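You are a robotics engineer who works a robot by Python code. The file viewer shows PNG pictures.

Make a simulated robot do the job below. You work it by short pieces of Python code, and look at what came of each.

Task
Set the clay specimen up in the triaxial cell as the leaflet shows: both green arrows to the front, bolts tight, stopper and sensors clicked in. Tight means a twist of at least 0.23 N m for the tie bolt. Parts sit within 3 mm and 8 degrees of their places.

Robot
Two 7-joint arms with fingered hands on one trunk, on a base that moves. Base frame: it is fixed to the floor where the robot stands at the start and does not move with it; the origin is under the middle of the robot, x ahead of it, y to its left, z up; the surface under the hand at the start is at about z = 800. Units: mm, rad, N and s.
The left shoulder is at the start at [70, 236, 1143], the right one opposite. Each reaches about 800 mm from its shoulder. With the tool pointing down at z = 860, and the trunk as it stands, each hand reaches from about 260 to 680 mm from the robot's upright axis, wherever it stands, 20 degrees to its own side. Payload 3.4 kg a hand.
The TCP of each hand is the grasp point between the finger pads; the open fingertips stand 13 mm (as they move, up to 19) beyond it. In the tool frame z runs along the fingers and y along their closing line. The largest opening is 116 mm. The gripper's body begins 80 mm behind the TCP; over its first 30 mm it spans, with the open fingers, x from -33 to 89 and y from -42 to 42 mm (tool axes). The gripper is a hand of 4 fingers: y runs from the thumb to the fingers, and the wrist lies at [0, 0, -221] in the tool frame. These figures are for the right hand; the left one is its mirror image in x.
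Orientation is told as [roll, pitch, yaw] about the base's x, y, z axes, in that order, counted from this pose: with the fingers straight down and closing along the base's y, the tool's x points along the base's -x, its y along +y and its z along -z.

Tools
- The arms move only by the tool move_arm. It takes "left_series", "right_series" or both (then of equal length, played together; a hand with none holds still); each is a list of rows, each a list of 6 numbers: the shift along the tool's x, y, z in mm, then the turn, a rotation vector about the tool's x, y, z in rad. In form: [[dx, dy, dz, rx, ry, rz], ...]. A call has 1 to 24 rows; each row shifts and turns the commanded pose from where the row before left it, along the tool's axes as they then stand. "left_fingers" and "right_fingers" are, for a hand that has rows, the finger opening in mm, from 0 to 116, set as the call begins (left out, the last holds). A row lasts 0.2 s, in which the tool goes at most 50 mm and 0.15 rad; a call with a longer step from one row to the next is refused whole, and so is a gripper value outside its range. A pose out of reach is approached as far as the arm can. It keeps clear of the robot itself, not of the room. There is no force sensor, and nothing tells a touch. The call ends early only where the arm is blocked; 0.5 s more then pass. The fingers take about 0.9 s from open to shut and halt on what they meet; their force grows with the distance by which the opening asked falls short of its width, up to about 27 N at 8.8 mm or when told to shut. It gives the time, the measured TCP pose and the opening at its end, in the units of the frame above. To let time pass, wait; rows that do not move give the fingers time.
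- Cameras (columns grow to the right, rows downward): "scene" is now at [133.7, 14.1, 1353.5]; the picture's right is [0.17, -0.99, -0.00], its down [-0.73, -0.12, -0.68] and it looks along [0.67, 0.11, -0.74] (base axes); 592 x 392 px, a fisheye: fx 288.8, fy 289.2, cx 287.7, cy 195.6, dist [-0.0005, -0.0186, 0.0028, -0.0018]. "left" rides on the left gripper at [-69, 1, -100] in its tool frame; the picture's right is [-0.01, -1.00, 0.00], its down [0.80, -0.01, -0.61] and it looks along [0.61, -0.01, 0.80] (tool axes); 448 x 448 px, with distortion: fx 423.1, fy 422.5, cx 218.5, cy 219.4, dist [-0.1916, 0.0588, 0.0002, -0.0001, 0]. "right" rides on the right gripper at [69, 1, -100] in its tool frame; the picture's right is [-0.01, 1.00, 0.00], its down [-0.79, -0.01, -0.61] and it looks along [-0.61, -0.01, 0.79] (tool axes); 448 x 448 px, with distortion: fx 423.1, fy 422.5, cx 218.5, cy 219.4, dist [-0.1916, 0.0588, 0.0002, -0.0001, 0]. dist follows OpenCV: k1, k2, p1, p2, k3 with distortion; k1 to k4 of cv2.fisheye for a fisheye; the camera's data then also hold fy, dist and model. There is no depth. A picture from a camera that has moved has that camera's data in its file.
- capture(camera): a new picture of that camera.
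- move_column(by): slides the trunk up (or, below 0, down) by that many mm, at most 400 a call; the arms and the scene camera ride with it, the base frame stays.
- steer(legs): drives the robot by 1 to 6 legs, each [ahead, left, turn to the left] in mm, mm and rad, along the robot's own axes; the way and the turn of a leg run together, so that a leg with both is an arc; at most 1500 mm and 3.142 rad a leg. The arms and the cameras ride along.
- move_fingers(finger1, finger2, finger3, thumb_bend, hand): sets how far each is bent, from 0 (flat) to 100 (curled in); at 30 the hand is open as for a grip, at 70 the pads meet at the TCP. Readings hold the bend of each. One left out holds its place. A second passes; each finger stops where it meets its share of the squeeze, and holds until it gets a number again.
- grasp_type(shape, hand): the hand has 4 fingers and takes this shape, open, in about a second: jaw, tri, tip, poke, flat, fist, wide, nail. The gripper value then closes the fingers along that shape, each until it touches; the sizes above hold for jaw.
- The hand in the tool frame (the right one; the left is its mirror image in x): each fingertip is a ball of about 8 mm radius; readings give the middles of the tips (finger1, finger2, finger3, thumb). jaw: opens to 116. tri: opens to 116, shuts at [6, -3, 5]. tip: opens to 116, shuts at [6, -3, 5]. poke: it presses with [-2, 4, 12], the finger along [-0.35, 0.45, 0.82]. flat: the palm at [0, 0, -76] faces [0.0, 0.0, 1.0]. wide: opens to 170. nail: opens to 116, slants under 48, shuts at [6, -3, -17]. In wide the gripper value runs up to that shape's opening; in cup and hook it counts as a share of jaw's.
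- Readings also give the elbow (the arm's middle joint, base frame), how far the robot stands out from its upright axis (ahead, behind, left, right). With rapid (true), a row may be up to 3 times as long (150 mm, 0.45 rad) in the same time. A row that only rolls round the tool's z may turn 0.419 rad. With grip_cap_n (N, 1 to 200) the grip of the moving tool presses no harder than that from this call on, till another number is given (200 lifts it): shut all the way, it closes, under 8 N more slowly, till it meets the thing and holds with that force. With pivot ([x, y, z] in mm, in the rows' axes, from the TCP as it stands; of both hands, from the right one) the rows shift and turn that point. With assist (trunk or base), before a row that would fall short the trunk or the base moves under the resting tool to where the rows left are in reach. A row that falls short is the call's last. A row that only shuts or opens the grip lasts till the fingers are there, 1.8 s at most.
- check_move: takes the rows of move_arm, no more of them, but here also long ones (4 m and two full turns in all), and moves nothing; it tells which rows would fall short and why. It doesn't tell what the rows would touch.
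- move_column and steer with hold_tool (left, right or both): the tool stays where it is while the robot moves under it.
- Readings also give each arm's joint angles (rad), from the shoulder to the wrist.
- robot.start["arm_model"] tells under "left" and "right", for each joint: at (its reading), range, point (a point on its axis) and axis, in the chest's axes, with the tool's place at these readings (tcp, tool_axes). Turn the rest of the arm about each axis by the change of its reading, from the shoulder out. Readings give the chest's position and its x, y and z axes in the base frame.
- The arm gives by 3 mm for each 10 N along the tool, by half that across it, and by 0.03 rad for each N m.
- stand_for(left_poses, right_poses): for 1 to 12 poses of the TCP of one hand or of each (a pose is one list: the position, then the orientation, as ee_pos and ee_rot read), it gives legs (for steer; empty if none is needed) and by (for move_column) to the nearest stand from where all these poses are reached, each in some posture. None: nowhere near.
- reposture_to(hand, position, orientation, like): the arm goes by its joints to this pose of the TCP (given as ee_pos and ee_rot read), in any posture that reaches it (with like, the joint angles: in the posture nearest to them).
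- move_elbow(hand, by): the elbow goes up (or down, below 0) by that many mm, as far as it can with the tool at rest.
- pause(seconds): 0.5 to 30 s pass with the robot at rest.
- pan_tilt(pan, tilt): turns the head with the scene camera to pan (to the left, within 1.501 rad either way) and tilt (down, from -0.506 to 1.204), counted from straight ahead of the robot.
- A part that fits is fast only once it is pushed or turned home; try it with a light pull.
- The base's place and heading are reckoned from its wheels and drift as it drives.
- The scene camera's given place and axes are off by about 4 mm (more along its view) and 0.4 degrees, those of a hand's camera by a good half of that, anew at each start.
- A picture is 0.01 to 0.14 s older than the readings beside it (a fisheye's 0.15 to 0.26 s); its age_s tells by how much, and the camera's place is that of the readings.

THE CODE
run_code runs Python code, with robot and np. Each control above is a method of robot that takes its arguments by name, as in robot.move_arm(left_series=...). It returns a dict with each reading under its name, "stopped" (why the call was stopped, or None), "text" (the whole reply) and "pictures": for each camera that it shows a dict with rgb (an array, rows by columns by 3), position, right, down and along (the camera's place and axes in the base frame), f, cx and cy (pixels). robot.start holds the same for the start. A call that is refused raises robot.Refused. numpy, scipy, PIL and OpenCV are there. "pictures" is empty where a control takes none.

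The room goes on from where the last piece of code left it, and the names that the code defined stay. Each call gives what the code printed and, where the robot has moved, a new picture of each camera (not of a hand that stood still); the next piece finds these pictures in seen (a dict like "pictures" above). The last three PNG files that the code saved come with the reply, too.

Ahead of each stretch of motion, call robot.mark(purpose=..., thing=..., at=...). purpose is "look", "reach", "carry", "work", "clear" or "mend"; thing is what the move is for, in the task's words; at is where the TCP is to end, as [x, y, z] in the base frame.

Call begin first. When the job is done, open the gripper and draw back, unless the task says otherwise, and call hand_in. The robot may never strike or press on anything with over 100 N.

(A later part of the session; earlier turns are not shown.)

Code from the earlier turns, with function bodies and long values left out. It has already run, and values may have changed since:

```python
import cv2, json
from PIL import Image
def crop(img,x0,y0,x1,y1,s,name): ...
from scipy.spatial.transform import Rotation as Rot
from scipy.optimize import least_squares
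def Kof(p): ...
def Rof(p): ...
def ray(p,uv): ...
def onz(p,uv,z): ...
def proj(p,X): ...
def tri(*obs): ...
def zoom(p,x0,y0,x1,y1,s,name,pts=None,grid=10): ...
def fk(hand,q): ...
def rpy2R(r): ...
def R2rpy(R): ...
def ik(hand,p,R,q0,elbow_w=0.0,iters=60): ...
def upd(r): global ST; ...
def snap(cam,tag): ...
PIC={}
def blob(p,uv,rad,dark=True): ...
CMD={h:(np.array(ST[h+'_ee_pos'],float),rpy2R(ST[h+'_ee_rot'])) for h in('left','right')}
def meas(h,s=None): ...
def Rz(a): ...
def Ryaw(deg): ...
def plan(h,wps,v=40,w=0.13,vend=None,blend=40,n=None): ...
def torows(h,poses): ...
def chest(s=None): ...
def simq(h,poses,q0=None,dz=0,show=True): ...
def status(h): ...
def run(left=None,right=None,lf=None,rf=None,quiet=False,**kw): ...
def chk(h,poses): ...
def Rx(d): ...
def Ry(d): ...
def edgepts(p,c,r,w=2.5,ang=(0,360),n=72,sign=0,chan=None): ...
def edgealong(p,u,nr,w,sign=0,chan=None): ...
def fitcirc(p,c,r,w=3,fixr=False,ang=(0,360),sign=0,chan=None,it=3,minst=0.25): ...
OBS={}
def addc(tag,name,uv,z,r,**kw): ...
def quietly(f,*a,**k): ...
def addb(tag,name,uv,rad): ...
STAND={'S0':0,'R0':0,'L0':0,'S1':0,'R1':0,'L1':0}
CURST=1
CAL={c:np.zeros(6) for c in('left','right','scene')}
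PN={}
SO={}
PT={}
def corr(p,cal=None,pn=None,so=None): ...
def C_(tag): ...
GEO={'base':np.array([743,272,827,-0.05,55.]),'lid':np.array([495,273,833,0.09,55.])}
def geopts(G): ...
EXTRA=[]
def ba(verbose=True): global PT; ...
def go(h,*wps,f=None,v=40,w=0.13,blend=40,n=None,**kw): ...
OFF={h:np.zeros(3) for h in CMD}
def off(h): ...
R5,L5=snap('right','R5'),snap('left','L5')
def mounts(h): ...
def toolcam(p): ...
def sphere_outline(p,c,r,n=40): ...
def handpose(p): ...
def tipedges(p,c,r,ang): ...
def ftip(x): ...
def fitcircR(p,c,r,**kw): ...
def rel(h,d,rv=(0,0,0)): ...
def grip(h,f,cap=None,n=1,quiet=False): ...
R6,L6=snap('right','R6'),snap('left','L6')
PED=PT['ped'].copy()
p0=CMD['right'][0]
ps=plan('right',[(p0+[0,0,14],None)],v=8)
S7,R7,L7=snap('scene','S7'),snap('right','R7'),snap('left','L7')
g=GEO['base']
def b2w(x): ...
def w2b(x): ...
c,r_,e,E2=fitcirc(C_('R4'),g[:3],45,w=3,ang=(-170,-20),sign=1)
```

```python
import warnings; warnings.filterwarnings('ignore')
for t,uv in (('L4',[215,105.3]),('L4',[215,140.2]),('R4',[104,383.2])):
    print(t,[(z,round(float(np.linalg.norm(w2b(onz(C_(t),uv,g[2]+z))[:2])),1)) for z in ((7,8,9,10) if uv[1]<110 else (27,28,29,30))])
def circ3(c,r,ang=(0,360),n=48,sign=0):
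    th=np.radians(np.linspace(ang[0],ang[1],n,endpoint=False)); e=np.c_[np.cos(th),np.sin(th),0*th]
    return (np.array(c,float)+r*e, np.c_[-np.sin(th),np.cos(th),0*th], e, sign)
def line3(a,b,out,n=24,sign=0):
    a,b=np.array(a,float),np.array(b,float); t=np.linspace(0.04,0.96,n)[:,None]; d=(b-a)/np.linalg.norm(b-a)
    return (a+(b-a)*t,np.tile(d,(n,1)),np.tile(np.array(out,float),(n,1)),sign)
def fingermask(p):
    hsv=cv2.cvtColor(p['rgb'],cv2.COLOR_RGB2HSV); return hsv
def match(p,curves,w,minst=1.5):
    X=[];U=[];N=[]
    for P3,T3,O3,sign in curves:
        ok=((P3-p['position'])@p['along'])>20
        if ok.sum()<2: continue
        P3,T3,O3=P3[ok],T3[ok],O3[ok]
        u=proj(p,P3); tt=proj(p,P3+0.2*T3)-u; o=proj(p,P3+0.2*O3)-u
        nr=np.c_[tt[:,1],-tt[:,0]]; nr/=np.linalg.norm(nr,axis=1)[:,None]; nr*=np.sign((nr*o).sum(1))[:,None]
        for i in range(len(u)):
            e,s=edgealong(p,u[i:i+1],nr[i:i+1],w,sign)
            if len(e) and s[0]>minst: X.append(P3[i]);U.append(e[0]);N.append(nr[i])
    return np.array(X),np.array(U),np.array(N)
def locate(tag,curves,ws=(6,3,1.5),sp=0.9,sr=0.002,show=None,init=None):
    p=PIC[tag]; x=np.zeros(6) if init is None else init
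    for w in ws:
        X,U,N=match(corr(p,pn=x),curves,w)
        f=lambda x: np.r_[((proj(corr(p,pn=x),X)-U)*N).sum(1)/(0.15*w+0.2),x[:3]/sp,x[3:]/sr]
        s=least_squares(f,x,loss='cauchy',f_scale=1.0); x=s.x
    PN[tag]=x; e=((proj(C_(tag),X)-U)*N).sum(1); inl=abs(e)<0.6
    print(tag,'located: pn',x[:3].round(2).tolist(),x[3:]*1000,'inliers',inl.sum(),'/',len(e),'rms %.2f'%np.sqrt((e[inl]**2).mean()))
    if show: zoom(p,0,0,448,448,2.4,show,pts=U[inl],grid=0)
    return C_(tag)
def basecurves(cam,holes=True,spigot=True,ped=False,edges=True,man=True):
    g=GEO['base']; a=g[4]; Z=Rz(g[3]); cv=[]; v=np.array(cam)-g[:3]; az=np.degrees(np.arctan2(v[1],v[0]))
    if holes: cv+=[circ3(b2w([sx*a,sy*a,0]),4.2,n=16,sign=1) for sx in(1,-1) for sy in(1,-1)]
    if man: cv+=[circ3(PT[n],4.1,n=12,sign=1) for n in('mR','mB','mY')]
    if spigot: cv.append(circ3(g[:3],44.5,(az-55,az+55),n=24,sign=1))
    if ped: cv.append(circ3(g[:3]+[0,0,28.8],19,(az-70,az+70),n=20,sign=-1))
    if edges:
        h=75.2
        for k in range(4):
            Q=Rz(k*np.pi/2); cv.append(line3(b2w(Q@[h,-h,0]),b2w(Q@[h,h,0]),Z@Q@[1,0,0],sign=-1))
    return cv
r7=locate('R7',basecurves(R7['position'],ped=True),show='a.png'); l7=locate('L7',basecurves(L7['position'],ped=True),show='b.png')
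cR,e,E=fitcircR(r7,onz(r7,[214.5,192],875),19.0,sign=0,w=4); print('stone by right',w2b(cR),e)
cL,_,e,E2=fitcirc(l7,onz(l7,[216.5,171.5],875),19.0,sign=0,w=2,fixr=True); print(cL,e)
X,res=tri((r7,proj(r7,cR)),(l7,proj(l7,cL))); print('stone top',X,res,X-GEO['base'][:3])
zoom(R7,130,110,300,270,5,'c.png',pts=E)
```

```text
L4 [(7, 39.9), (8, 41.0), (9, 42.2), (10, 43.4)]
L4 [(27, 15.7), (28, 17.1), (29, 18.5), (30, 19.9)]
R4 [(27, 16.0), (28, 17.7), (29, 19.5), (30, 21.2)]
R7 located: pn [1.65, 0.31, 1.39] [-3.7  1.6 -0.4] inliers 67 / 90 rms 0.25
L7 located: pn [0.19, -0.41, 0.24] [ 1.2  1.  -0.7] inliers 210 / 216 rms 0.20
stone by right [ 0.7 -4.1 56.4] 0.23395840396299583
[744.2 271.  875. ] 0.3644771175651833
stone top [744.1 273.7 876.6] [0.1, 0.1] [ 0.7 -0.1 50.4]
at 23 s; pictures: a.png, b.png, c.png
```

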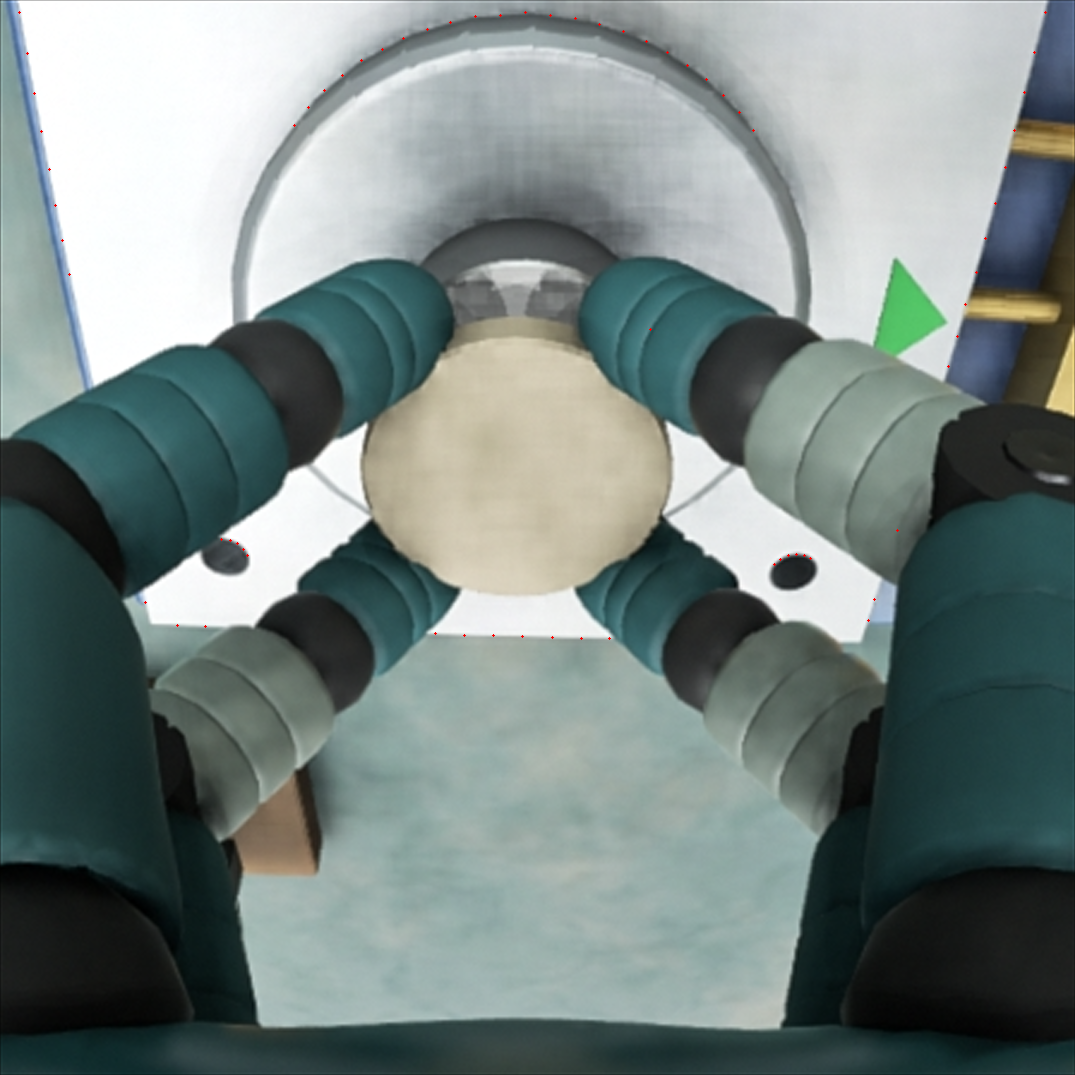

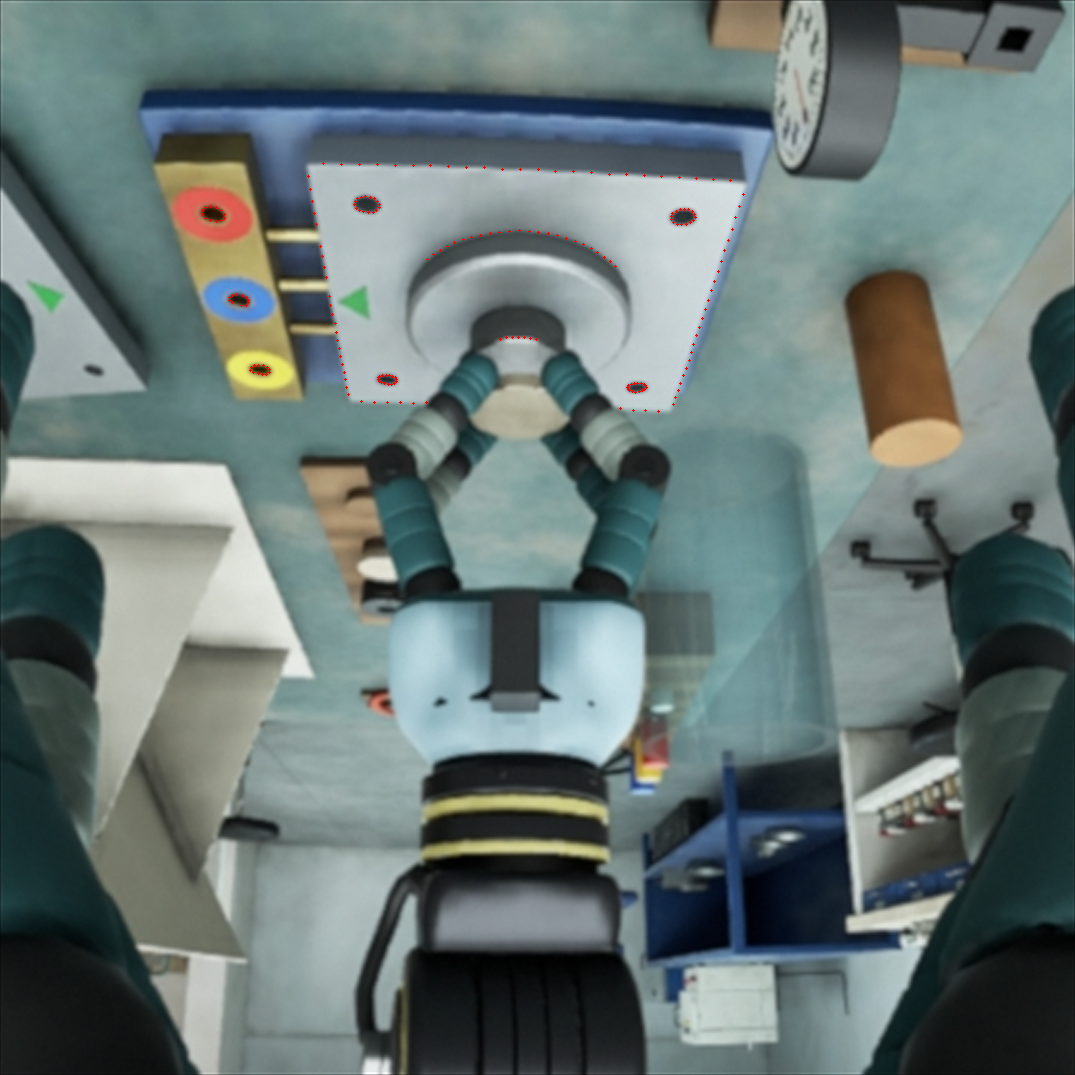

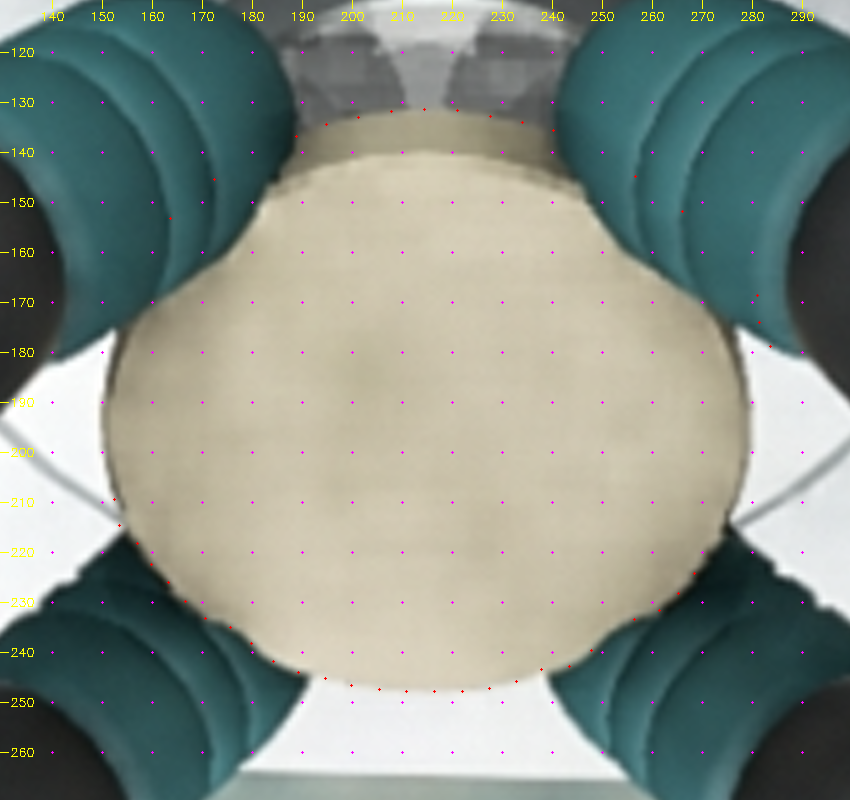

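```python
def circfit_pts(p,uv,z,r=None):
    X=onz(p,uv,z)[:,:2]; s=least_squares(lambda x:np.linalg.norm(X-x[:2],axis=1)-(x[2] if r is None else r),np.r_[X.mean(0),r or 10]); return np.r_[s.x[:2],z],s.x[2]
uv=[[214.5,139.8],[195,142.6],[234,142.8],[150.3,193],[279,193],[214.5,247.5],[194,245.2],[236,244.5]]
for z in (875,876,877): c,r_=circfit_pts(r7,uv,z); print(c-GEO['base'][:3],r_)
c,r_=circfit_pts(r7,uv,876); print(tri((r7,proj(r7,c)),(l7,[216.4,171.7])))
cp,r_,e,E=fitcirc(r7,PED+[0,0,0.3],19,w=4,fixr=True,ang=(-125,-55),sign=-1); print('ped seen by right',cp-GEO['base'][:3],e,len(E))
print(proj(r7,PED+[0,-19,0.3]),E[len(E)//2])
q=toolcam(R7); print('stone in tool',[circfit_pts(q,uv,z) for z in (0,1,2)])
```

```text
[ 1.   2.3 48.8] 19.3257458988647
[ 1.   1.6 49.8] 19.140144530498162
[ 1.   0.9 50.8] 18.95454316213076
(array([744.5, 274.6, 877.1]), [0.1, 0.1])
ped seen by right [ 0.3  0.6 29. ] 0.02252470079335822 53
[216.8 106.2] [218.1 107.9]
stone in tool [(array([ 0.1, -0.2,  0. ]), np.float64(18.72176884387467)), (array([-0.6, -0.2,  1. ]), np.float64(18.907809057911685)), (array([-1.3, -0.2,  2. ]), np.float64(19.09384927201936))]
at 23 s; pictures: none, as the robot has not moved
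```

```python
def wrel(h,d): return (CMD[h][0]+np.array(d,float),CMD[h][1])
run(right=[wrel('right',[-0.7,-0.4,-7]),wrel('right',[-0.7,-0.4,-13]),wrel('right',[-0.7,-0.4,-15.8])])
CPLACE=CMD['right'][0].copy(); print('cmd at place',CPLACE)
L8=snap('left','L8'); R8=snap('right','R8')
robot.mark(purpose='clear',thing='porous stone',at=[743,274,900])
grip('right',46,quiet=True)
run(right=[wrel('right',[0,0,10]),wrel('right',[0,0,28]),wrel('right',[0,0,40])],rf=58)
R9,L9=snap('right','R9'),snap('left','L9')
a=zoom(L8,170,110,260,190,6,'a.png'); b=zoom(L9,170,110,260,190,6,'a.png'); Image.fromarray(np.hstack([a,b])).save('a.png')
```

```text
right t 23.8 pos [743.  274.  863.6] rpy [0.0, -0.004, 1.569] off [-2.7 -1.4  2.5] [0.004, -0.0, -0.002] gap 18.2 
   q [1.145, -0.122, -1.939, 1.138, -1.859, 1.124, 1.398] elbow [666.8, 9.5, 1223.0] chest [361.4, 189.9, 1342.5] 
   tips [[19.2, 15.7, 4.1], [-18.5, 14.7, 3.9], [-19.7, -15.3, 3.9], [19.4, -14.6, 4.0]] [66.0, 66.0, 65.0, 64.0] 
cmd at place [745.7 275.4 861.1]
right t 26.3 pos [742.9 274.4 902.1] rpy [0.0, -0.004, 1.568] off [-2.8 -1.   1. ] [0.004, -0.0, -0.003] gap 57.2 
   q [1.227, -0.073, -1.897, 1.276, -1.834, 1.192, 1.45] elbow [681.4, -1.2, 1245.4] chest [361.9, 189.9, 1342.4] 
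   tips [[19.2, 36.9, 4.8], [-19.0, 36.6, 5.2], [-18.6, -36.8, 4.6], [20.0, -36.5, 5.0]] [50.0, 50.0, 50.0, 50.0]
at 26 s; pictures: scene, right, a.png
```

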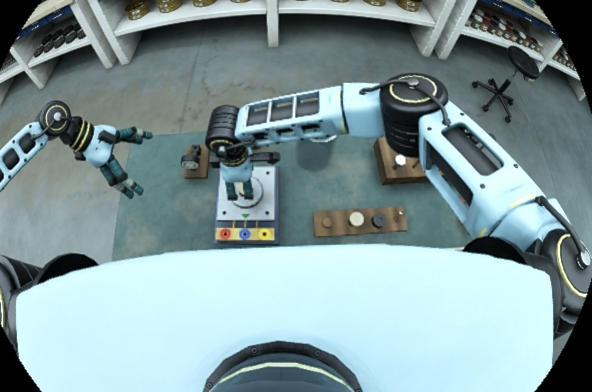

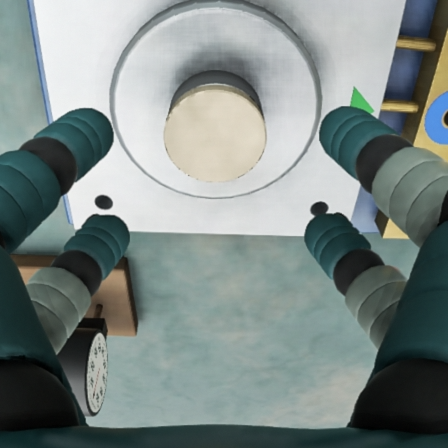

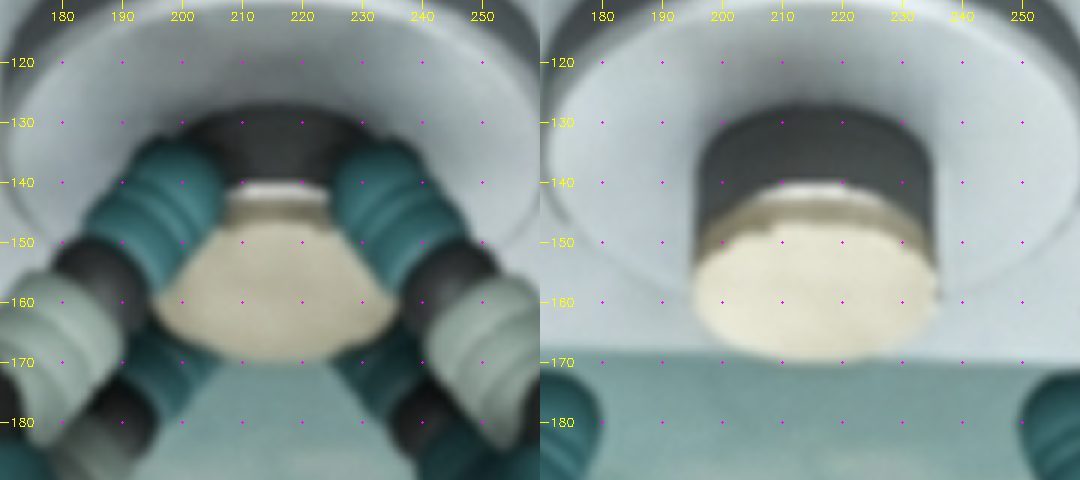

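```python
r9=locate('R9',basecurves(R9['position'])); l9=locate('L9',basecurves(L9['position']))
cR,rR,e,E=fitcirc(r9,onz(r9,[215,136],862),19,w=2,sign=-1); print(cR-GEO['base'][:3],rR,e)
cL,rL,e,E2=fitcirc(l9,onz(l9,[215.5,158.5],862),19,w=2,sign=-1); print(cL-GEO['base'][:3],rL,e)
X,res=tri((r9,proj(r9,cR)),(l9,proj(l9,cL))); print('stone top',X,res,X-GEO['base'][:3]); STONE1=X
zoom(R9,150,55,280,195,6,'a.png',pts=E)
# specimen
c,r_,e,E=fitcirc(l9,onz(l9,[381.5,184],876),19,w=3); print('spec top',c,r_,e)
s3=C_('S3'); c2,r2,e,E2=fitcirc(s3,onz(s3,[252.7,130.7],876),19,w=1.5); print(c2,r2,e)
print(tri((l9,proj(l9,c)),(s3,proj(s3,c2))))
c3,r3,e,E3=fitcirc(l9,np.r_[c[:2],800],19,w=3,fixr=True,ang=(50,190),sign=1); print('foot',c3,e)
zoom(L9,330,100,420,210,7,'b.png',pts=np.vstack([E,E3]))
```

```text
R9 located: pn [0.6, -0.34, 1.32] [-4.5  0.4 -2.6] inliers 71 / 90 rms 0.24
L9 located: pn [0.32, -0.36, 0.42] [ 1.7  1.2 -0.7] inliers 213 / 217 rms 0.18
[ 0.2  0.3 35.8] 18.682635698214842 0.1063123686745886
[ 0.5 -1.1 35.8] 19.180416514905186 0.2445773909260911
stone top [743.8 273.7 862.7] [0.1, 0.1] [ 0.4 -0.1 36.5]
spec top [904.8 253.  876. ] 18.903000842015242 0.21538201866473194
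[903.7 249.9 876. ] 18.484931565495636 0.2824184349584815
(array([905.7, 250.2, 874.1]), [0.5, 0.5])
foot [906.1 251.3 800. ] 0.1242509474334792
at 26 s; pictures: a.png, b.png
```

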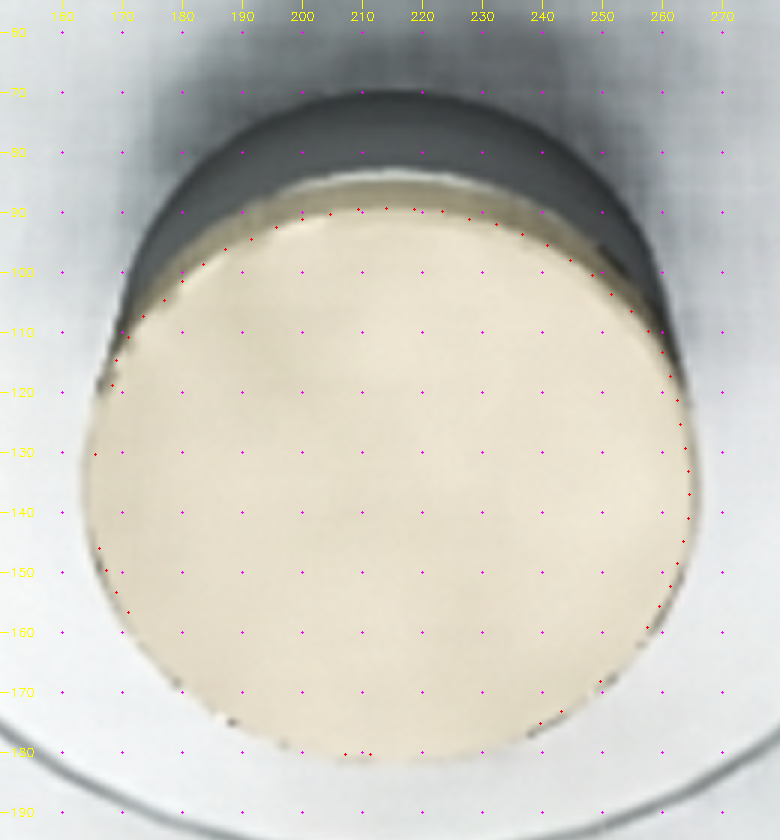

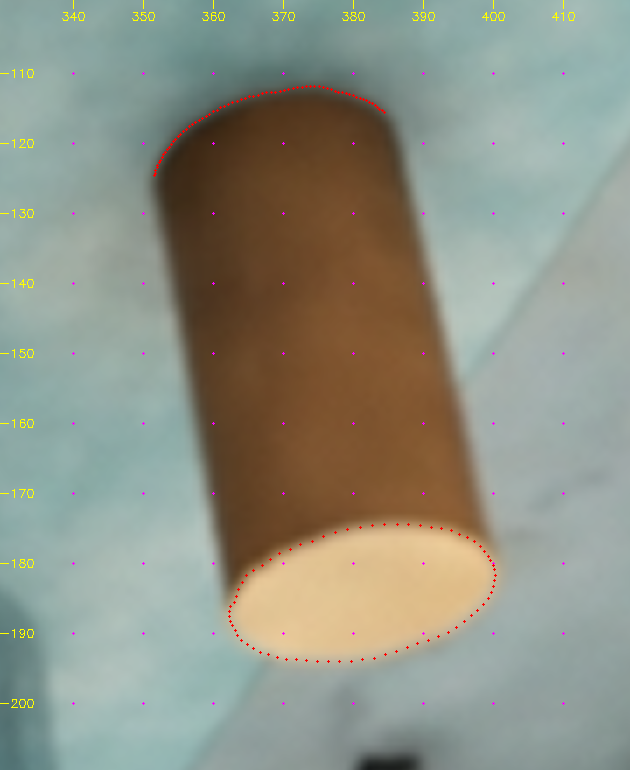

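```python
def plan2(h,*segs):
    """segs: (wps,kwargs) played one after the other"""
    keep=CMD[h]; out=[]
    for wps,kw in segs:
        wps=[(a,None) if not isinstance(a[0],(tuple,list,np.ndarray)) else a for a in wps]
        out+=plan(h,wps,**kw); CMD[h]=out[-1]
    CMD[h]=keep; return out
CMD.pop('tmp',None)
SPEC=np.array([905.5,251,876.])
ROBS=(np.array([725.,45,1023]),Rx(27.6)@Ryaw(90))
pl=plan2('left',([((850,330,1000),Ryaw(90)),(SPEC+[0,0,35],Ryaw(90)),SPEC+[0,0,-14]],{}))
simq('left',pl); chk('left',pl)
pr=plan2('right',([CMD['right'][0]+[0,-20,50],ROBS],{})); simq('right',pr); chk('right',pr)
```

```text
0 [ 759.   475.5 1020.5] [1.57, 1.41, -1.95, 1.92, -1.28, 1.03, 0.35] err 0.0 elbow [ 502.  690. 1331.]
   2 [ 798.9  411.7 1011.5] [1.59, 1.08, -1.96, 1.87, -1.49, 1.05, 0.74] err 0.0 elbow [ 584.  652. 1334.]
   4 [ 838.7  348.2 1001.2] [1.59, 0.69, -1.97, 1.67, -1.56, 1.15, 0.97] err 0.0 elbow [ 658.  578. 1336.]
   6 [874.1 295.7 961.4] [1.48, 0.4, -1.96, 1.33, -1.55, 1.14, 0.95] err 0.0 elbow [ 691.  505. 1308.]
   8 [902.  256.  904.4] [1.31, 0.13, -1.94, 0.88, -1.52, 1.1, 0.8] err 0.0 elbow [ 693.  431. 1262.]
   10 [905.5 251.  862. ] [1.19, -0.01, -1.93, 0.59, -1.5, 1.06, 0.66] err 0.0 elbow [ 679.  392. 1231.]
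check: every row is in reach
left fingertips at the last pose, as now bent (base frame): [[837.0, 271.0, 858.0], [837.0, 233.0, 858.0], [969.0, 232.0, 858.0], [969.0, 270.0, 858.0]]
   0 [745.7 268.2 919.2] [1.26, -0.05, -1.88, 1.31, -1.81, 1.22, 1.45] err 0.0 elbow [ 683.   -9. 1251.]
   2 [741.9 216.7 964.3] [1.36, 0.24, -1.84, 1.68, -1.81, 1.19, 1.49] err 0.0 elbow [ 691.  -89. 1278.]
   4 [735.4 150.  987.1] [1.38, 0.62, -1.83, 1.96, -1.81, 1.06, 1.38] err 0.0 elbow [ 659. -184. 1292.]
   6 [ 728.8   83.3 1009.9] [1.39, 0.98, -1.81, 2.13, -1.69, 0.94, 1.11] err 0.0 elbow [ 596. -261. 1305.]
   8 [ 725.   45. 1023.] [1.38, 1.18, -1.79, 2.16, -1.55, 0.89, 0.87] err 0.0 elbow [ 551. -290. 1312.]
check: every row is in reach
right fingertips at the last pose, as now bent (base frame): [[685.0, 29.0, 1011.0], [685.0, 62.0, 1029.0], [759.0, 62.0, 1029.0], [759.0, 29.0, 1011.0]]
at 26 s; pictures: scene
```

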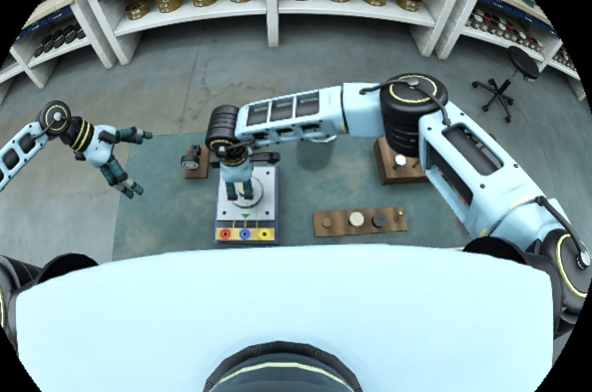

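```python
OFF['left']=np.array([-1.0,0,1.0])
pl=plan2('left',([((850,330,1000),Ryaw(90)),(SPEC+[0,0,65]-OFF['left'],Ryaw(90)),SPEC+[0,0,35]-OFF['left']],dict(v=34,blend=28)))
pr=plan2('right',([CMD['right'][0]+[0,-20,50],ROBS],dict(n=len(pl)-1)))
robot.mark(purpose='reach',thing='clay specimen',at=[905,251,862])
run(left=pl,right=pr,lf=62,rf=80)
S10,R10,L10=snap('scene','S10'),snap('right','R10'),snap('left','L10')
```

```text
left t 30.0 pos [904.7 251.8 909.7] rpy [0.0, -0.005, 1.569] off [-1.8  0.8 -0.3] [0.005, -0.0, -0.002] gap 61.4 
   q [1.346, 0.133, -1.962, 0.918, -1.501, 1.103, 0.817] elbow [695.5, 433.2, 1270.3] chest [361.3, 186.8, 1340.0] 
   tips [[-18.8, 38.4, 4.8], [19.2, 38.2, 5.0], [18.7, -38.0, 5.4], [-18.2, -38.4, 5.0]] [49.0, 49.0, 49.0, 49.0] 
right t 30.0 pos [ 722.1   41.5 1022.9] rpy [0.003, -0.482, 1.568] off [-2.9 -3.5 -0.1] [0.0, 0.003, -0.001] gap 80.6 
   q [1.374, 1.199, -1.778, 2.192, -1.562, 0.901, 0.897] elbow [546.0, -293.9, 1310.6] chest [361.3, 186.8, 1340.0] 
   tips [[19.4, 48.4, 5.0], [-18.3, 47.8, 4.9], [-19.0, -47.5, 5.3], [19.5, -48.0, 4.4]] [43.0, 43.0, 43.0, 42.0]
at 30 s; pictures: scene, right, left
```

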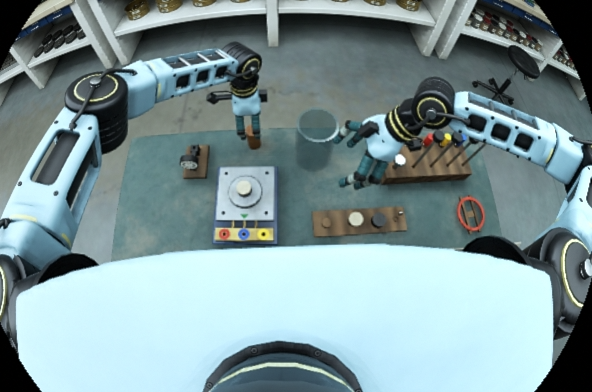

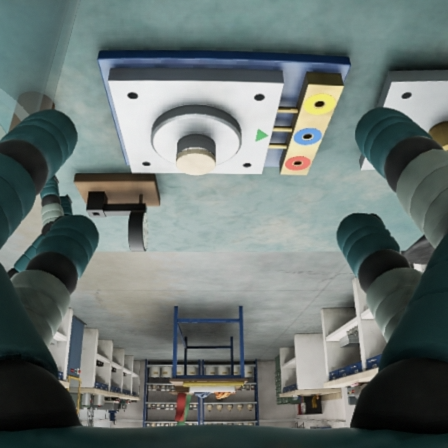

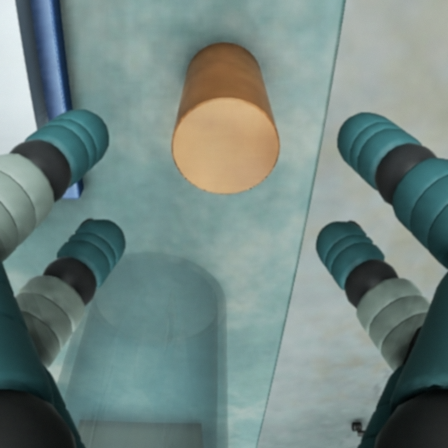

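```python
def addbase(tag,names=('hFL','hFR','hNL','hNR','mR','mB','mY'),w=3):
    p=C_(tag); gp=geopts(GEO); gp.update({n:PT[n] for n in PT if n not in gp})
    for n in names:
        try:
            c,rr,e,E=fitcirc(p,gp[n],4.2,w=w,sign=1)
            if len(E)>55 and e<0.2 and 3.6<rr<4.9: OBS[(tag,n)]=proj(p,c)
            else: print('skip',tag,n,len(E),round(e,2),round(rr,2))
        except Exception as ex: pass
r10=locate('R10',basecurves(R10['position']))
addbase('R10'); addbase('R7',('hFL','hNL')); addbase('R9',('hFL','hNL')); addbase('L9'); addbase('L7')
OBS[('R9','stoneP')]=proj(r9,cR); OBS[('L9','stoneP')]=proj(l9,cL)
c,rr,e,E=fitcirc(r10,STONE1,19,w=2,sign=0); OBS[('R10','stoneP')]=proj(r10,c); print(c,rr,e)
for k in [k for k in OBS if k[1]=='ped' and k[0] in('L4','R4')]: del OBS[k]
OBS[('L9','spec')]=proj(l9,fitcirc(l9,SPEC,19,w=3)[0]); OBS[('S3','spec')]=proj(s3,c2)
l10=C_('L10'); c,rr,e,E=fitcirc(l10,onz(l10,[226,147],876),19,w=5); OBS[('L10','spec')]=proj(l10,c); print(c,rr,e)
import inspect
PNS=[0.7,0.0018]
src=None
def ba(verbose=True,tagsv=()):
    tags=sorted({t for t,n in OBS}); gp=geopts(GEO)
    names=sorted({n for t,n in OBS if n not in gp and sum(1 for a,b in OBS if b==n)>=2})
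    for n in names:
        if n not in PT: PT[n]=tri(*[(C_(t),uv) for (t,m),uv in OBS.items() if m==n])[0]
    stands=sorted({STAND.get(t,CURST) for t in tags}-{CURST})
    x0=np.concatenate([CAL[c] for c in('left','right','scene')]+[GEO['base'],GEO['lid']]+[SO.get(k,np.zeros(3)) for k in stands]+[PT[n] for n in names]+[PN.get(t,np.zeros(6)) for t in tags])
    by={t:[(n,uv) for (a,n),uv in OBS.items() if a==t and (n in names or n in gp)] for t in tags}
    def unpack(x):
        cal={c:x[6*i:6*i+6] for i,c in enumerate(('left','right','scene'))}; G={'base':x[18:23],'lid':x[23:28]}; i=28
        so={k:x[i+3*j:i+3*j+3] for j,k in enumerate(stands)}; i+=3*len(stands)
        pt={n:x[i+3*j:i+3*j+3] for j,n in enumerate(names)}; i+=3*len(names); pt.update(geopts(G))
        pn={t:x[i+6*j:i+6*j+6] for j,t in enumerate(tags)}
        return cal,G,so,pt,pn
    cache={}
    def f(x,det=False):
        cal,G,so,pt,pn=unpack(x); res=[];D={}
        for t in tags:
            if not by[t]: continue
            p=PIC[t]; X=np.array([pt[n] for n,_ in by[t]]); s_=so.get(STAND.get(t,CURST),np.zeros(3))
            key=t.encode()+np.r_[cal[p['cam']],pn[t],s_,X.ravel()].tobytes()
            if key not in cache: cache[key]=np.atleast_2d(proj(corr(p,cal[p['cam']],pn[t],s_),X))-np.array([uv for _,uv in by[t]])
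            e=cache[key]; D[t]=e; res.append(e.ravel()/0.2)
        for c in cal: s=(3,0.005) if c=='scene' else (1.5,0.0025); res+= [cal[c][:3]/s[0],cal[c][3:]/s[1]]
        for t in tags: res+=[pn[t][:3]/PNS[0],pn[t][3:]/PNS[1]]
        for k in so: res.append(so[k]/[5,5,0.01])
        res.append([G['lid'][4]-55]); res.append((pt['ped'][:2]-G['base'][:2])/0.15)
        for ex in EXTRA: res.append(np.atleast_1d(ex(cal,G,pt,pn)))
        return D if det else np.concatenate(res)
    s=least_squares(f,x0,loss='soft_l1',f_scale=2,x_scale='jac',max_nfev=20)
    cal,G,so,pt,pn=unpack(s.x); CAL.update(cal); GEO.update(G); SO.update(so); PT.update(pt); PN.update(pn)
    if verbose:
        sd=np.sqrt(np.diag(np.linalg.inv(s.jac.T@s.jac)))
        for i,c in enumerate(cal): print(c,np.round(cal[c][:3],2).tolist(),np.round(cal[c][3:]*1000,1),'sd',sd[6*i:6*i+3],sd[6*i+3:6*i+6]*1000)
        print({k:np.round(v,3).tolist() for k,v in G.items()},'sd',sd[18:21],{k:np.round(v,4).tolist() for k,v in so.items()})
        print({n:pt[n].round(1).tolist() for n in names})
        D=f(s.x,True); print('cost',round(s.cost,1),'n',len(s.fun)-len(s.x))
        for t in D:
            w=np.argmax(np.linalg.norm(D[t],axis=1))
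            if tagsv=='all' or t in tagsv or np.abs(D[t]).max()>0.6: print('  ',t,'rms %.2f'%np.sqrt((D[t]**2).mean()),'worst',by[t][w][0],D[t][w],'pn',pn[t][:3],pn[t][3:]*1000)
ba(tagsv='all')
q=toolcam(L10); c,e,E=fitcircR(q,onz(q,OBS[('L10','spec')],34),19.0); print('spec in tool',c,e,fitcirc(q,onz(q,OBS[('L10','spec')],34),19.0)[:2])
def tipfit(p,half,angs=None):
    q=toolcam(p); s_=1 if p['cam']=='right' else -1
    nom=np.array([[19*s_,half*s_,5],[-19*s_,half*s_,5],[-19*s_,-half*s_,5],[19*s_,-half*s_,5]],float)
    TE=[tipedges(q,nom[i],7.6,a) for i,a in enumerate([(130,290),(130,270),(-90,50),(-110,50)])]
    def ft(x):
        res=[]
        for i in range(4):
            c=np.array([np.sign(nom[i,0])*x[4]+x[0],np.sign(nom[i,1])*x[3]+x[1],5+x[2]])-q['position']; d=ray(q,TE[i]); res.append(np.linalg.norm(np.cross(d,c),axis=1)-x[5])
        return np.r_[np.concatenate(res)/0.1,(x[3]-half)/0.3,(x[4]-19)/0.3]
    s=least_squares(ft,[0,0,0,half,19,7.6],loss='soft_l1'); print(p['tag'],'tips: shift',np.round(s.x[:3],2).tolist(),'half',s.x[3:].round(2).tolist(),round(np.abs(s.fun).mean(),2))
tipfit(L10,38.2); tipfit(R9,36.6); tipfit(R10,48); tipfit(R5,36)
```

```text
R10 located: pn [0.1, -2.35, 1.94] [-1.2  0.1 -0.1] inliers 214 / 218 rms 0.21
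[743.6 273.7 862.7] 19.23580844989305 0.1305756134471281
[906.9 250.5 876. ] 18.784256849635682 0.09069540339329052
left [-0.91, -1.02, 2.76] [ 1.2 -0.3  0.2] sd [0.7 0.8 1. ] [1.2 1.4 1.2]
right [-0.31, 0.8, -1.15] [1.7 2.9 1.8] sd [0.8 0.8 0.8] [1.3 1.5 1.2]
scene [1.32, 5.52, -5.77] [-4.8  5.9 -3.2] sd [1.8 1.5 1.4] [2.1 2.4 1.8]
{'base': [743.55, 274.009, 826.74, -0.049, 55.986], 'lid': [485.946, 272.205, 820.835, 0.091, 55.0]} sd [0.6 0.6 0.9] {0: [-4.0119, -1.2684, -0.0023]}
{'lV': [523.4, 275.7, 820.4], 'mB': [631.7, 279.3, 826.8], 'mR': [634.0, 329.3, 826.7], 'mY': [629.2, 229.4, 826.8], 'ped': [743.6, 274.0, 856.5], 'spec': [906.1, 250.3, 874.6], 'stone1': [656.0, 59.3, 820.5], 'stone2': [658.0, -11.3, 820.3], 'stoneP': [743.7, 273.6, 863.0]}
cost 29.3 n 194
   L0 rms 0.05 worst lNL [0.1 0. ] pn [-0.  -0.4 -0.2] [-1.1 -0.   0.6]
   L1 rms 0.05 worst lNL [ 0.  -0.1] pn [ 0.  -0.1 -0.1] [-0.3 -0.2 -0.3]
   L10 rms 0.01 worst spec [-0. -0.] pn [-0.4  0.3 -0.2] [ 0.4  0.4 -0.2]
   L2 rms 0.06 worst lFL [0.1 0.1] pn [-0.1  0.2  0.1] [ 0.3  0.6 -0.6]
   L4 rms 0.04 worst stone1 [ 0.1 -0.1] pn [ 0.  -0.1  0.1] [0.4 0.3 0. ]
   L7 rms 0.02 worst hFR [-0.1 -0. ] pn [ 0.  -0.1 -0. ] [ 0.   0.3 -0. ]
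   L9 rms 0.06 worst stoneP [-0.2  0.1] pn [-0.  -0.1 -0. ] [ 0.1  0.2 -0. ]
   R0 rms 0.02 worst stone2 [ 0. -0.] pn [-0.   0.2  0.1] [ 0.7 -0.   0.1]
   R1 rms 0.05 worst stone1 [ 0.1 -0. ] pn [ 0.1  0.2 -0. ] [ 0.9 -0.3  0.1]
   R10 rms 0.08 worst stoneP [-0.1 -0.2] pn [-0.1 -0.5  0.2] [0.7 0.7 0.6]
   R4 rms 0.07 worst lFL [-0.  -0.1] pn [-0.7  0.1  0.8] [ 0.5 -0.3  1. ]
   R5 rms 0.02 worst mY [-0. -0.] pn [ 0.5  0.3 -0.7] [-1.2 -0.4 -0. ]
   R7 rms 0.01 worst hNL [-0.  0.] pn [0.6 0.2 0. ] [ 0.2 -0.6 -0.5]
   R9 rms 0.05 worst hFL [-0.  -0.1] pn [ 0.3 -0.3 -0.2] [-1.4  0.4 -0.6]
   S0 rms 0.08 worst lFL [-0.2  0.1] pn [-0.1 -0.1 -0.1] [-0.7  1.4 -0.5]
   S2 rms 0.10 worst hFL [0.1 0.4] pn [ 0.5  0.2 -0.3] [ 0.3 -1.1  0.4]
   S3 rms 0.10 worst ped [-0.1  0.2] pn [-0.1  0.   0.6] [-0.1 -0.8  0.1]
   S4 rms 0.09 worst mB [0.  0.2] pn [-0.3 -0.1  0.1] [-0.3  1.  -0.1]
spec in tool [ 1.7 -1.6 36.5] 0.08882289568062696 (array([ 0.4, -1.6, 34. ]), np.float64(18.648459994883364))
L10 tips: shift [-1.55, 0.14, -3.03] half [37.57, 18.12, 7.55] 1.38
R9 tips: shift [0.74, -0.27, -1.62] half [36.12, 18.37, 7.65] 1.27
R10 tips: shift [-0.67, -0.2, 0.62] half [47.67, 18.76, 7.78] 1.28
R5 tips: shift [0.55, -0.38, -1.38] half [35.65, 18.25, 7.7] 1.2
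at 30 s; pictures: none, as the robot has not moved
```

```python
run(left=[rel('left',[0.6,-1.6,18]),rel('left',[0.6,-1.7,38]),rel('left',[0.6,-1.7,49])],quiet=True)
grip('left',0,cap=5)
L11=snap('left','L11'); CSPEC=CMD['left'][0].copy(); print(CSPEC)
```

```text
left t 34.4 pos [906.1 252.1 861.6] rpy [0.0, -0.005, 1.568] off [-2.1  1.7  0.6] [0.005, -0.0, -0.003] gap 17.6 
   q [1.208, 0.012, -1.958, 0.651, -1.496, 1.049, 0.693] elbow [681.8, 397.3, 1234.7] chest [361.5, 186.7, 1340.0] 
   tips [[-18.6, 17.3, 4.0], [18.8, 18.8, 4.2], [19.3, -16.9, 5.0], [-18.6, -15.2, 2.9]] [64.0, 64.0, 64.0, 65.0] 
[908.2 250.4 861. ]
at 34 s; pictures: scene, left
```

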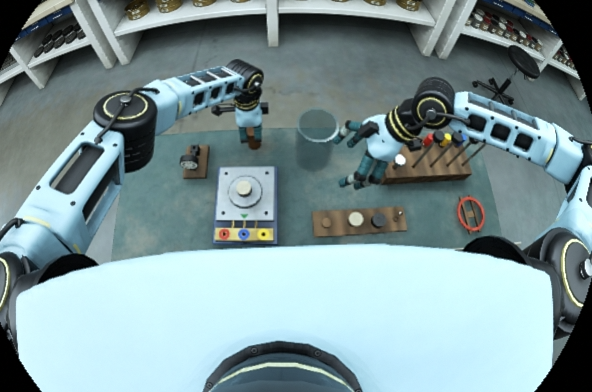

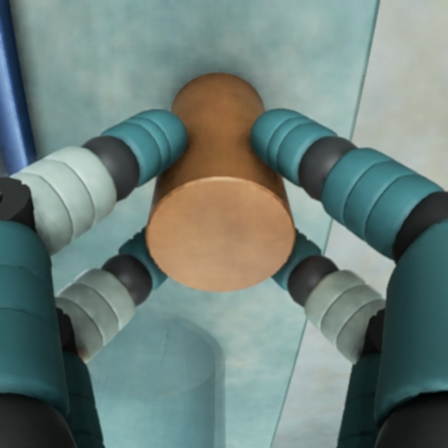

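```python
robot.mark(purpose='carry',thing='clay specimen',at=[744,274,924])
B=GEO['base'][:3].copy(); d=np.r_[B[:2]-PT['spec'][:2],0]
pl=plan2('left',([CSPEC+[0,0,14]],dict(v=8)),([CSPEC+[0,0,105],CSPEC+d+[0,0,105],CSPEC+d+[0,0,73]],dict(v=30,blend=26)))
run(left=pl)
S12,R12,L12=snap('scene','S12'),snap('right','R12'),snap('left','L12')
zoom(R12,140,110,260,290,6,'a.png')
```

```text
left t 38.5 pos [744.5 274.5 934.3] rpy [0.0, -0.005, 1.568] off [-1.1  0.4  0.3] [0.005, -0.0, -0.003] gap 17.4 
   q [1.527, 0.48, -2.131, 1.855, -1.796, 1.033, 1.452] elbow [683.7, 524.1, 1319.1] chest [361.1, 188.2, 1344.8] 
   tips [[-19.0, 17.3, 5.1], [19.2, 16.7, 6.3], [19.0, -15.7, 3.2], [-18.1, -15.2, 3.8]] [64.0, 64.0, 64.0, 65.0]
at 38 s; pictures: scene, left, a.png
```

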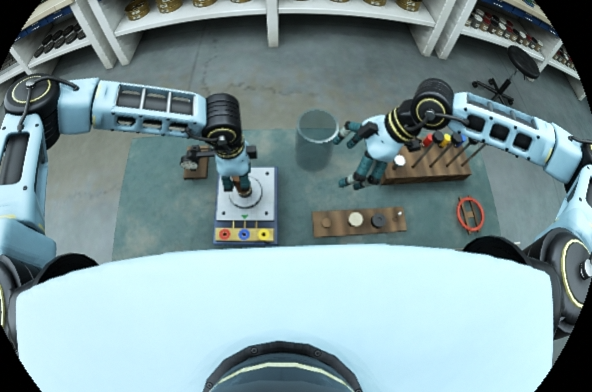

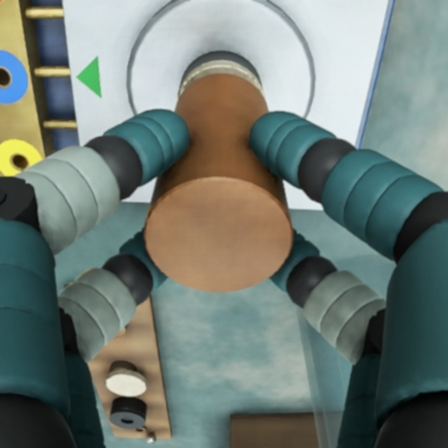

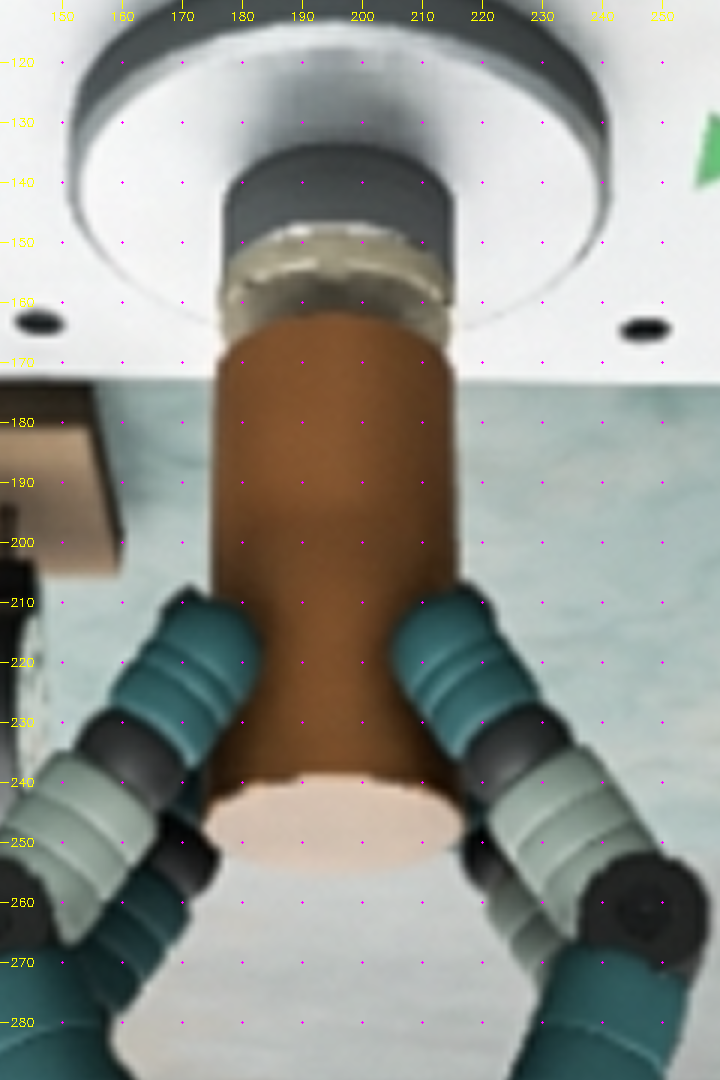

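```python
def fit3(views,c,r,ws=(4,2,1.5),freer=False,show=None,label=''):
    """views: (picture, half-angle about the side facing the camera [180 = all round], sign). Fits a horizontal circle in 3D."""
    x=np.r_[c,r].astype(float)
    for w in ws:
        M=[]
        for p,ha,sg in views:
            v=p['position']-x[:3]; az=np.degrees(np.arctan2(v[1],v[0]))
            ang=(az-ha,az+ha) if np.isscalar(ha) else (az+ha[0],az+ha[1])
            X,U,N=match(p,[circ3(x[:3],x[3],ang,n=40,sign=sg)],w); M.append((p,(X-x[:3])/x[3] if len(X) else X,U,N))
        f=lambda y: np.concatenate([((np.atleast_2d(proj(p,y[:3]+(y[3] if freer else r)*e))-U)*N).sum(1) for p,e,U,N in M if len(U)]+[(y[:3]-c)*0.01])
        s=least_squares(f,x,loss='cauchy',f_scale=0.3); x=s.x
        if not freer: x[3]=r
    print(label,'centre',x[:3],'rel base',(x[:3]-GEO['base'][:3]).round(2).tolist(),'r %.2f'%x[3],'med %.2f'%np.median(abs(s.fun)),[len(m[2]) for m in M])
    if show:
        ims=[]
        for p,e,U,N in M:
            u=proj(p,x[:3]); h=max(14,np.abs(U-u).max()*1.3); ims.append(cv2.resize(zoom(p,u[0]-h,u[1]-h,u[0]+h,u[1]+h,500/2/h,show,pts=U,grid=0),(500,500)))
        Image.fromarray(np.hstack(ims)).save(show)
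    return x[:3]
r12=locate('R12',basecurves(R12['position'])); l12=locate('L12',basecurves(L12['position']))
top=fit3([(r12,180,0),(l12,180,0)],B+[0,0,122],18.7,freer=True,show='a.png',label='top')
bot=fit3([(r12,70,-1),(l12,60,-1)],B+[0,0,46],19,ws=(2.5,1.5),show='b.png',label='bottom')
```

```text
R12 located: pn [-0.22, -1.47, 1.78] [-0.9 -0.   0.4] inliers 209 / 212 rms 0.22
L12 located: pn [-0.41, -0.77, -0.09] [ 5.4 -0.5 -1.5] inliers 47 / 61 rms 0.24
top centre [742.7 272.8 949.1] rel base [-0.86, -1.21, 122.31] r 18.76 med 0.21 [40, 37]
bottom centre [743.9 275.1 872.3] rel base [0.31, 1.11, 45.61] r 19.00 med 0.24 [12, 4]
at 38 s; pictures: a.png, b.png
```

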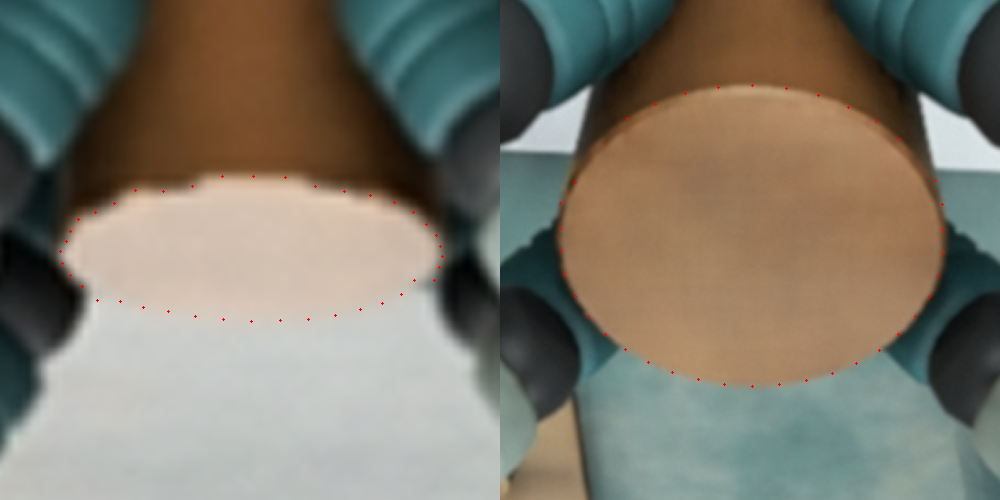

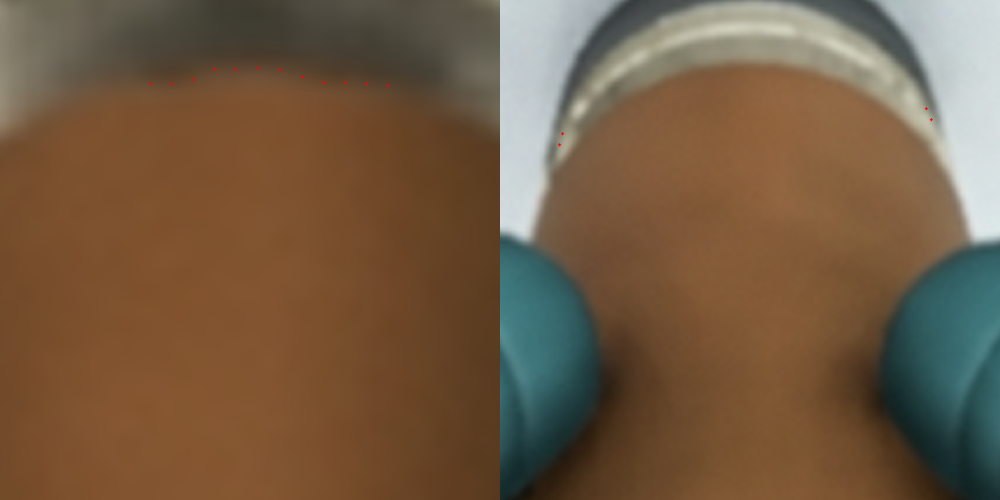

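```python
r12=locate('R12',basecurves(R12['position'],spigot=False)); l12=locate('L12',basecurves(L12['position'],spigot=False))
top=fit3([(r12,180,0),(l12,180,0)],B+[0,0,122],18.7,freer=True,label='top')
bot=fit3([(r12,75,0),(l12,65,0)],B+[0,0,46.5],19,ws=(2.5,1.5),show='b.png',label='bottom')
st=fit3([(r12,60,0),(l12,60,0)],B+[0,0,29],19,ws=(1.5,1.5),show='a.png',label='pedestal')
```

```text
R12 located: pn [-0.28, -1.49, 1.75] [-0.8 -0.1  0.4] inliers 187 / 188 rms 0.22
L12 located: pn [-0.34, 0.76, -0.27] [ 0.3 -0.3 -1. ] inliers 43 / 52 rms 0.21
top centre [742.8 273.5 948.7] rel base [-0.8, -0.5, 122.01] r 18.92 med 0.18 [40, 36]
bottom centre [743.7 273.8 873.2] rel base [0.18, -0.21, 46.48] r 19.00 med 0.11 [40, 37]
pedestal centre [743.5 274.  856. ] rel base [-0.09, -0.02, 29.28] r 19.00 med 0.16 [34, 37]
at 38 s; pictures: b.png, a.png
```

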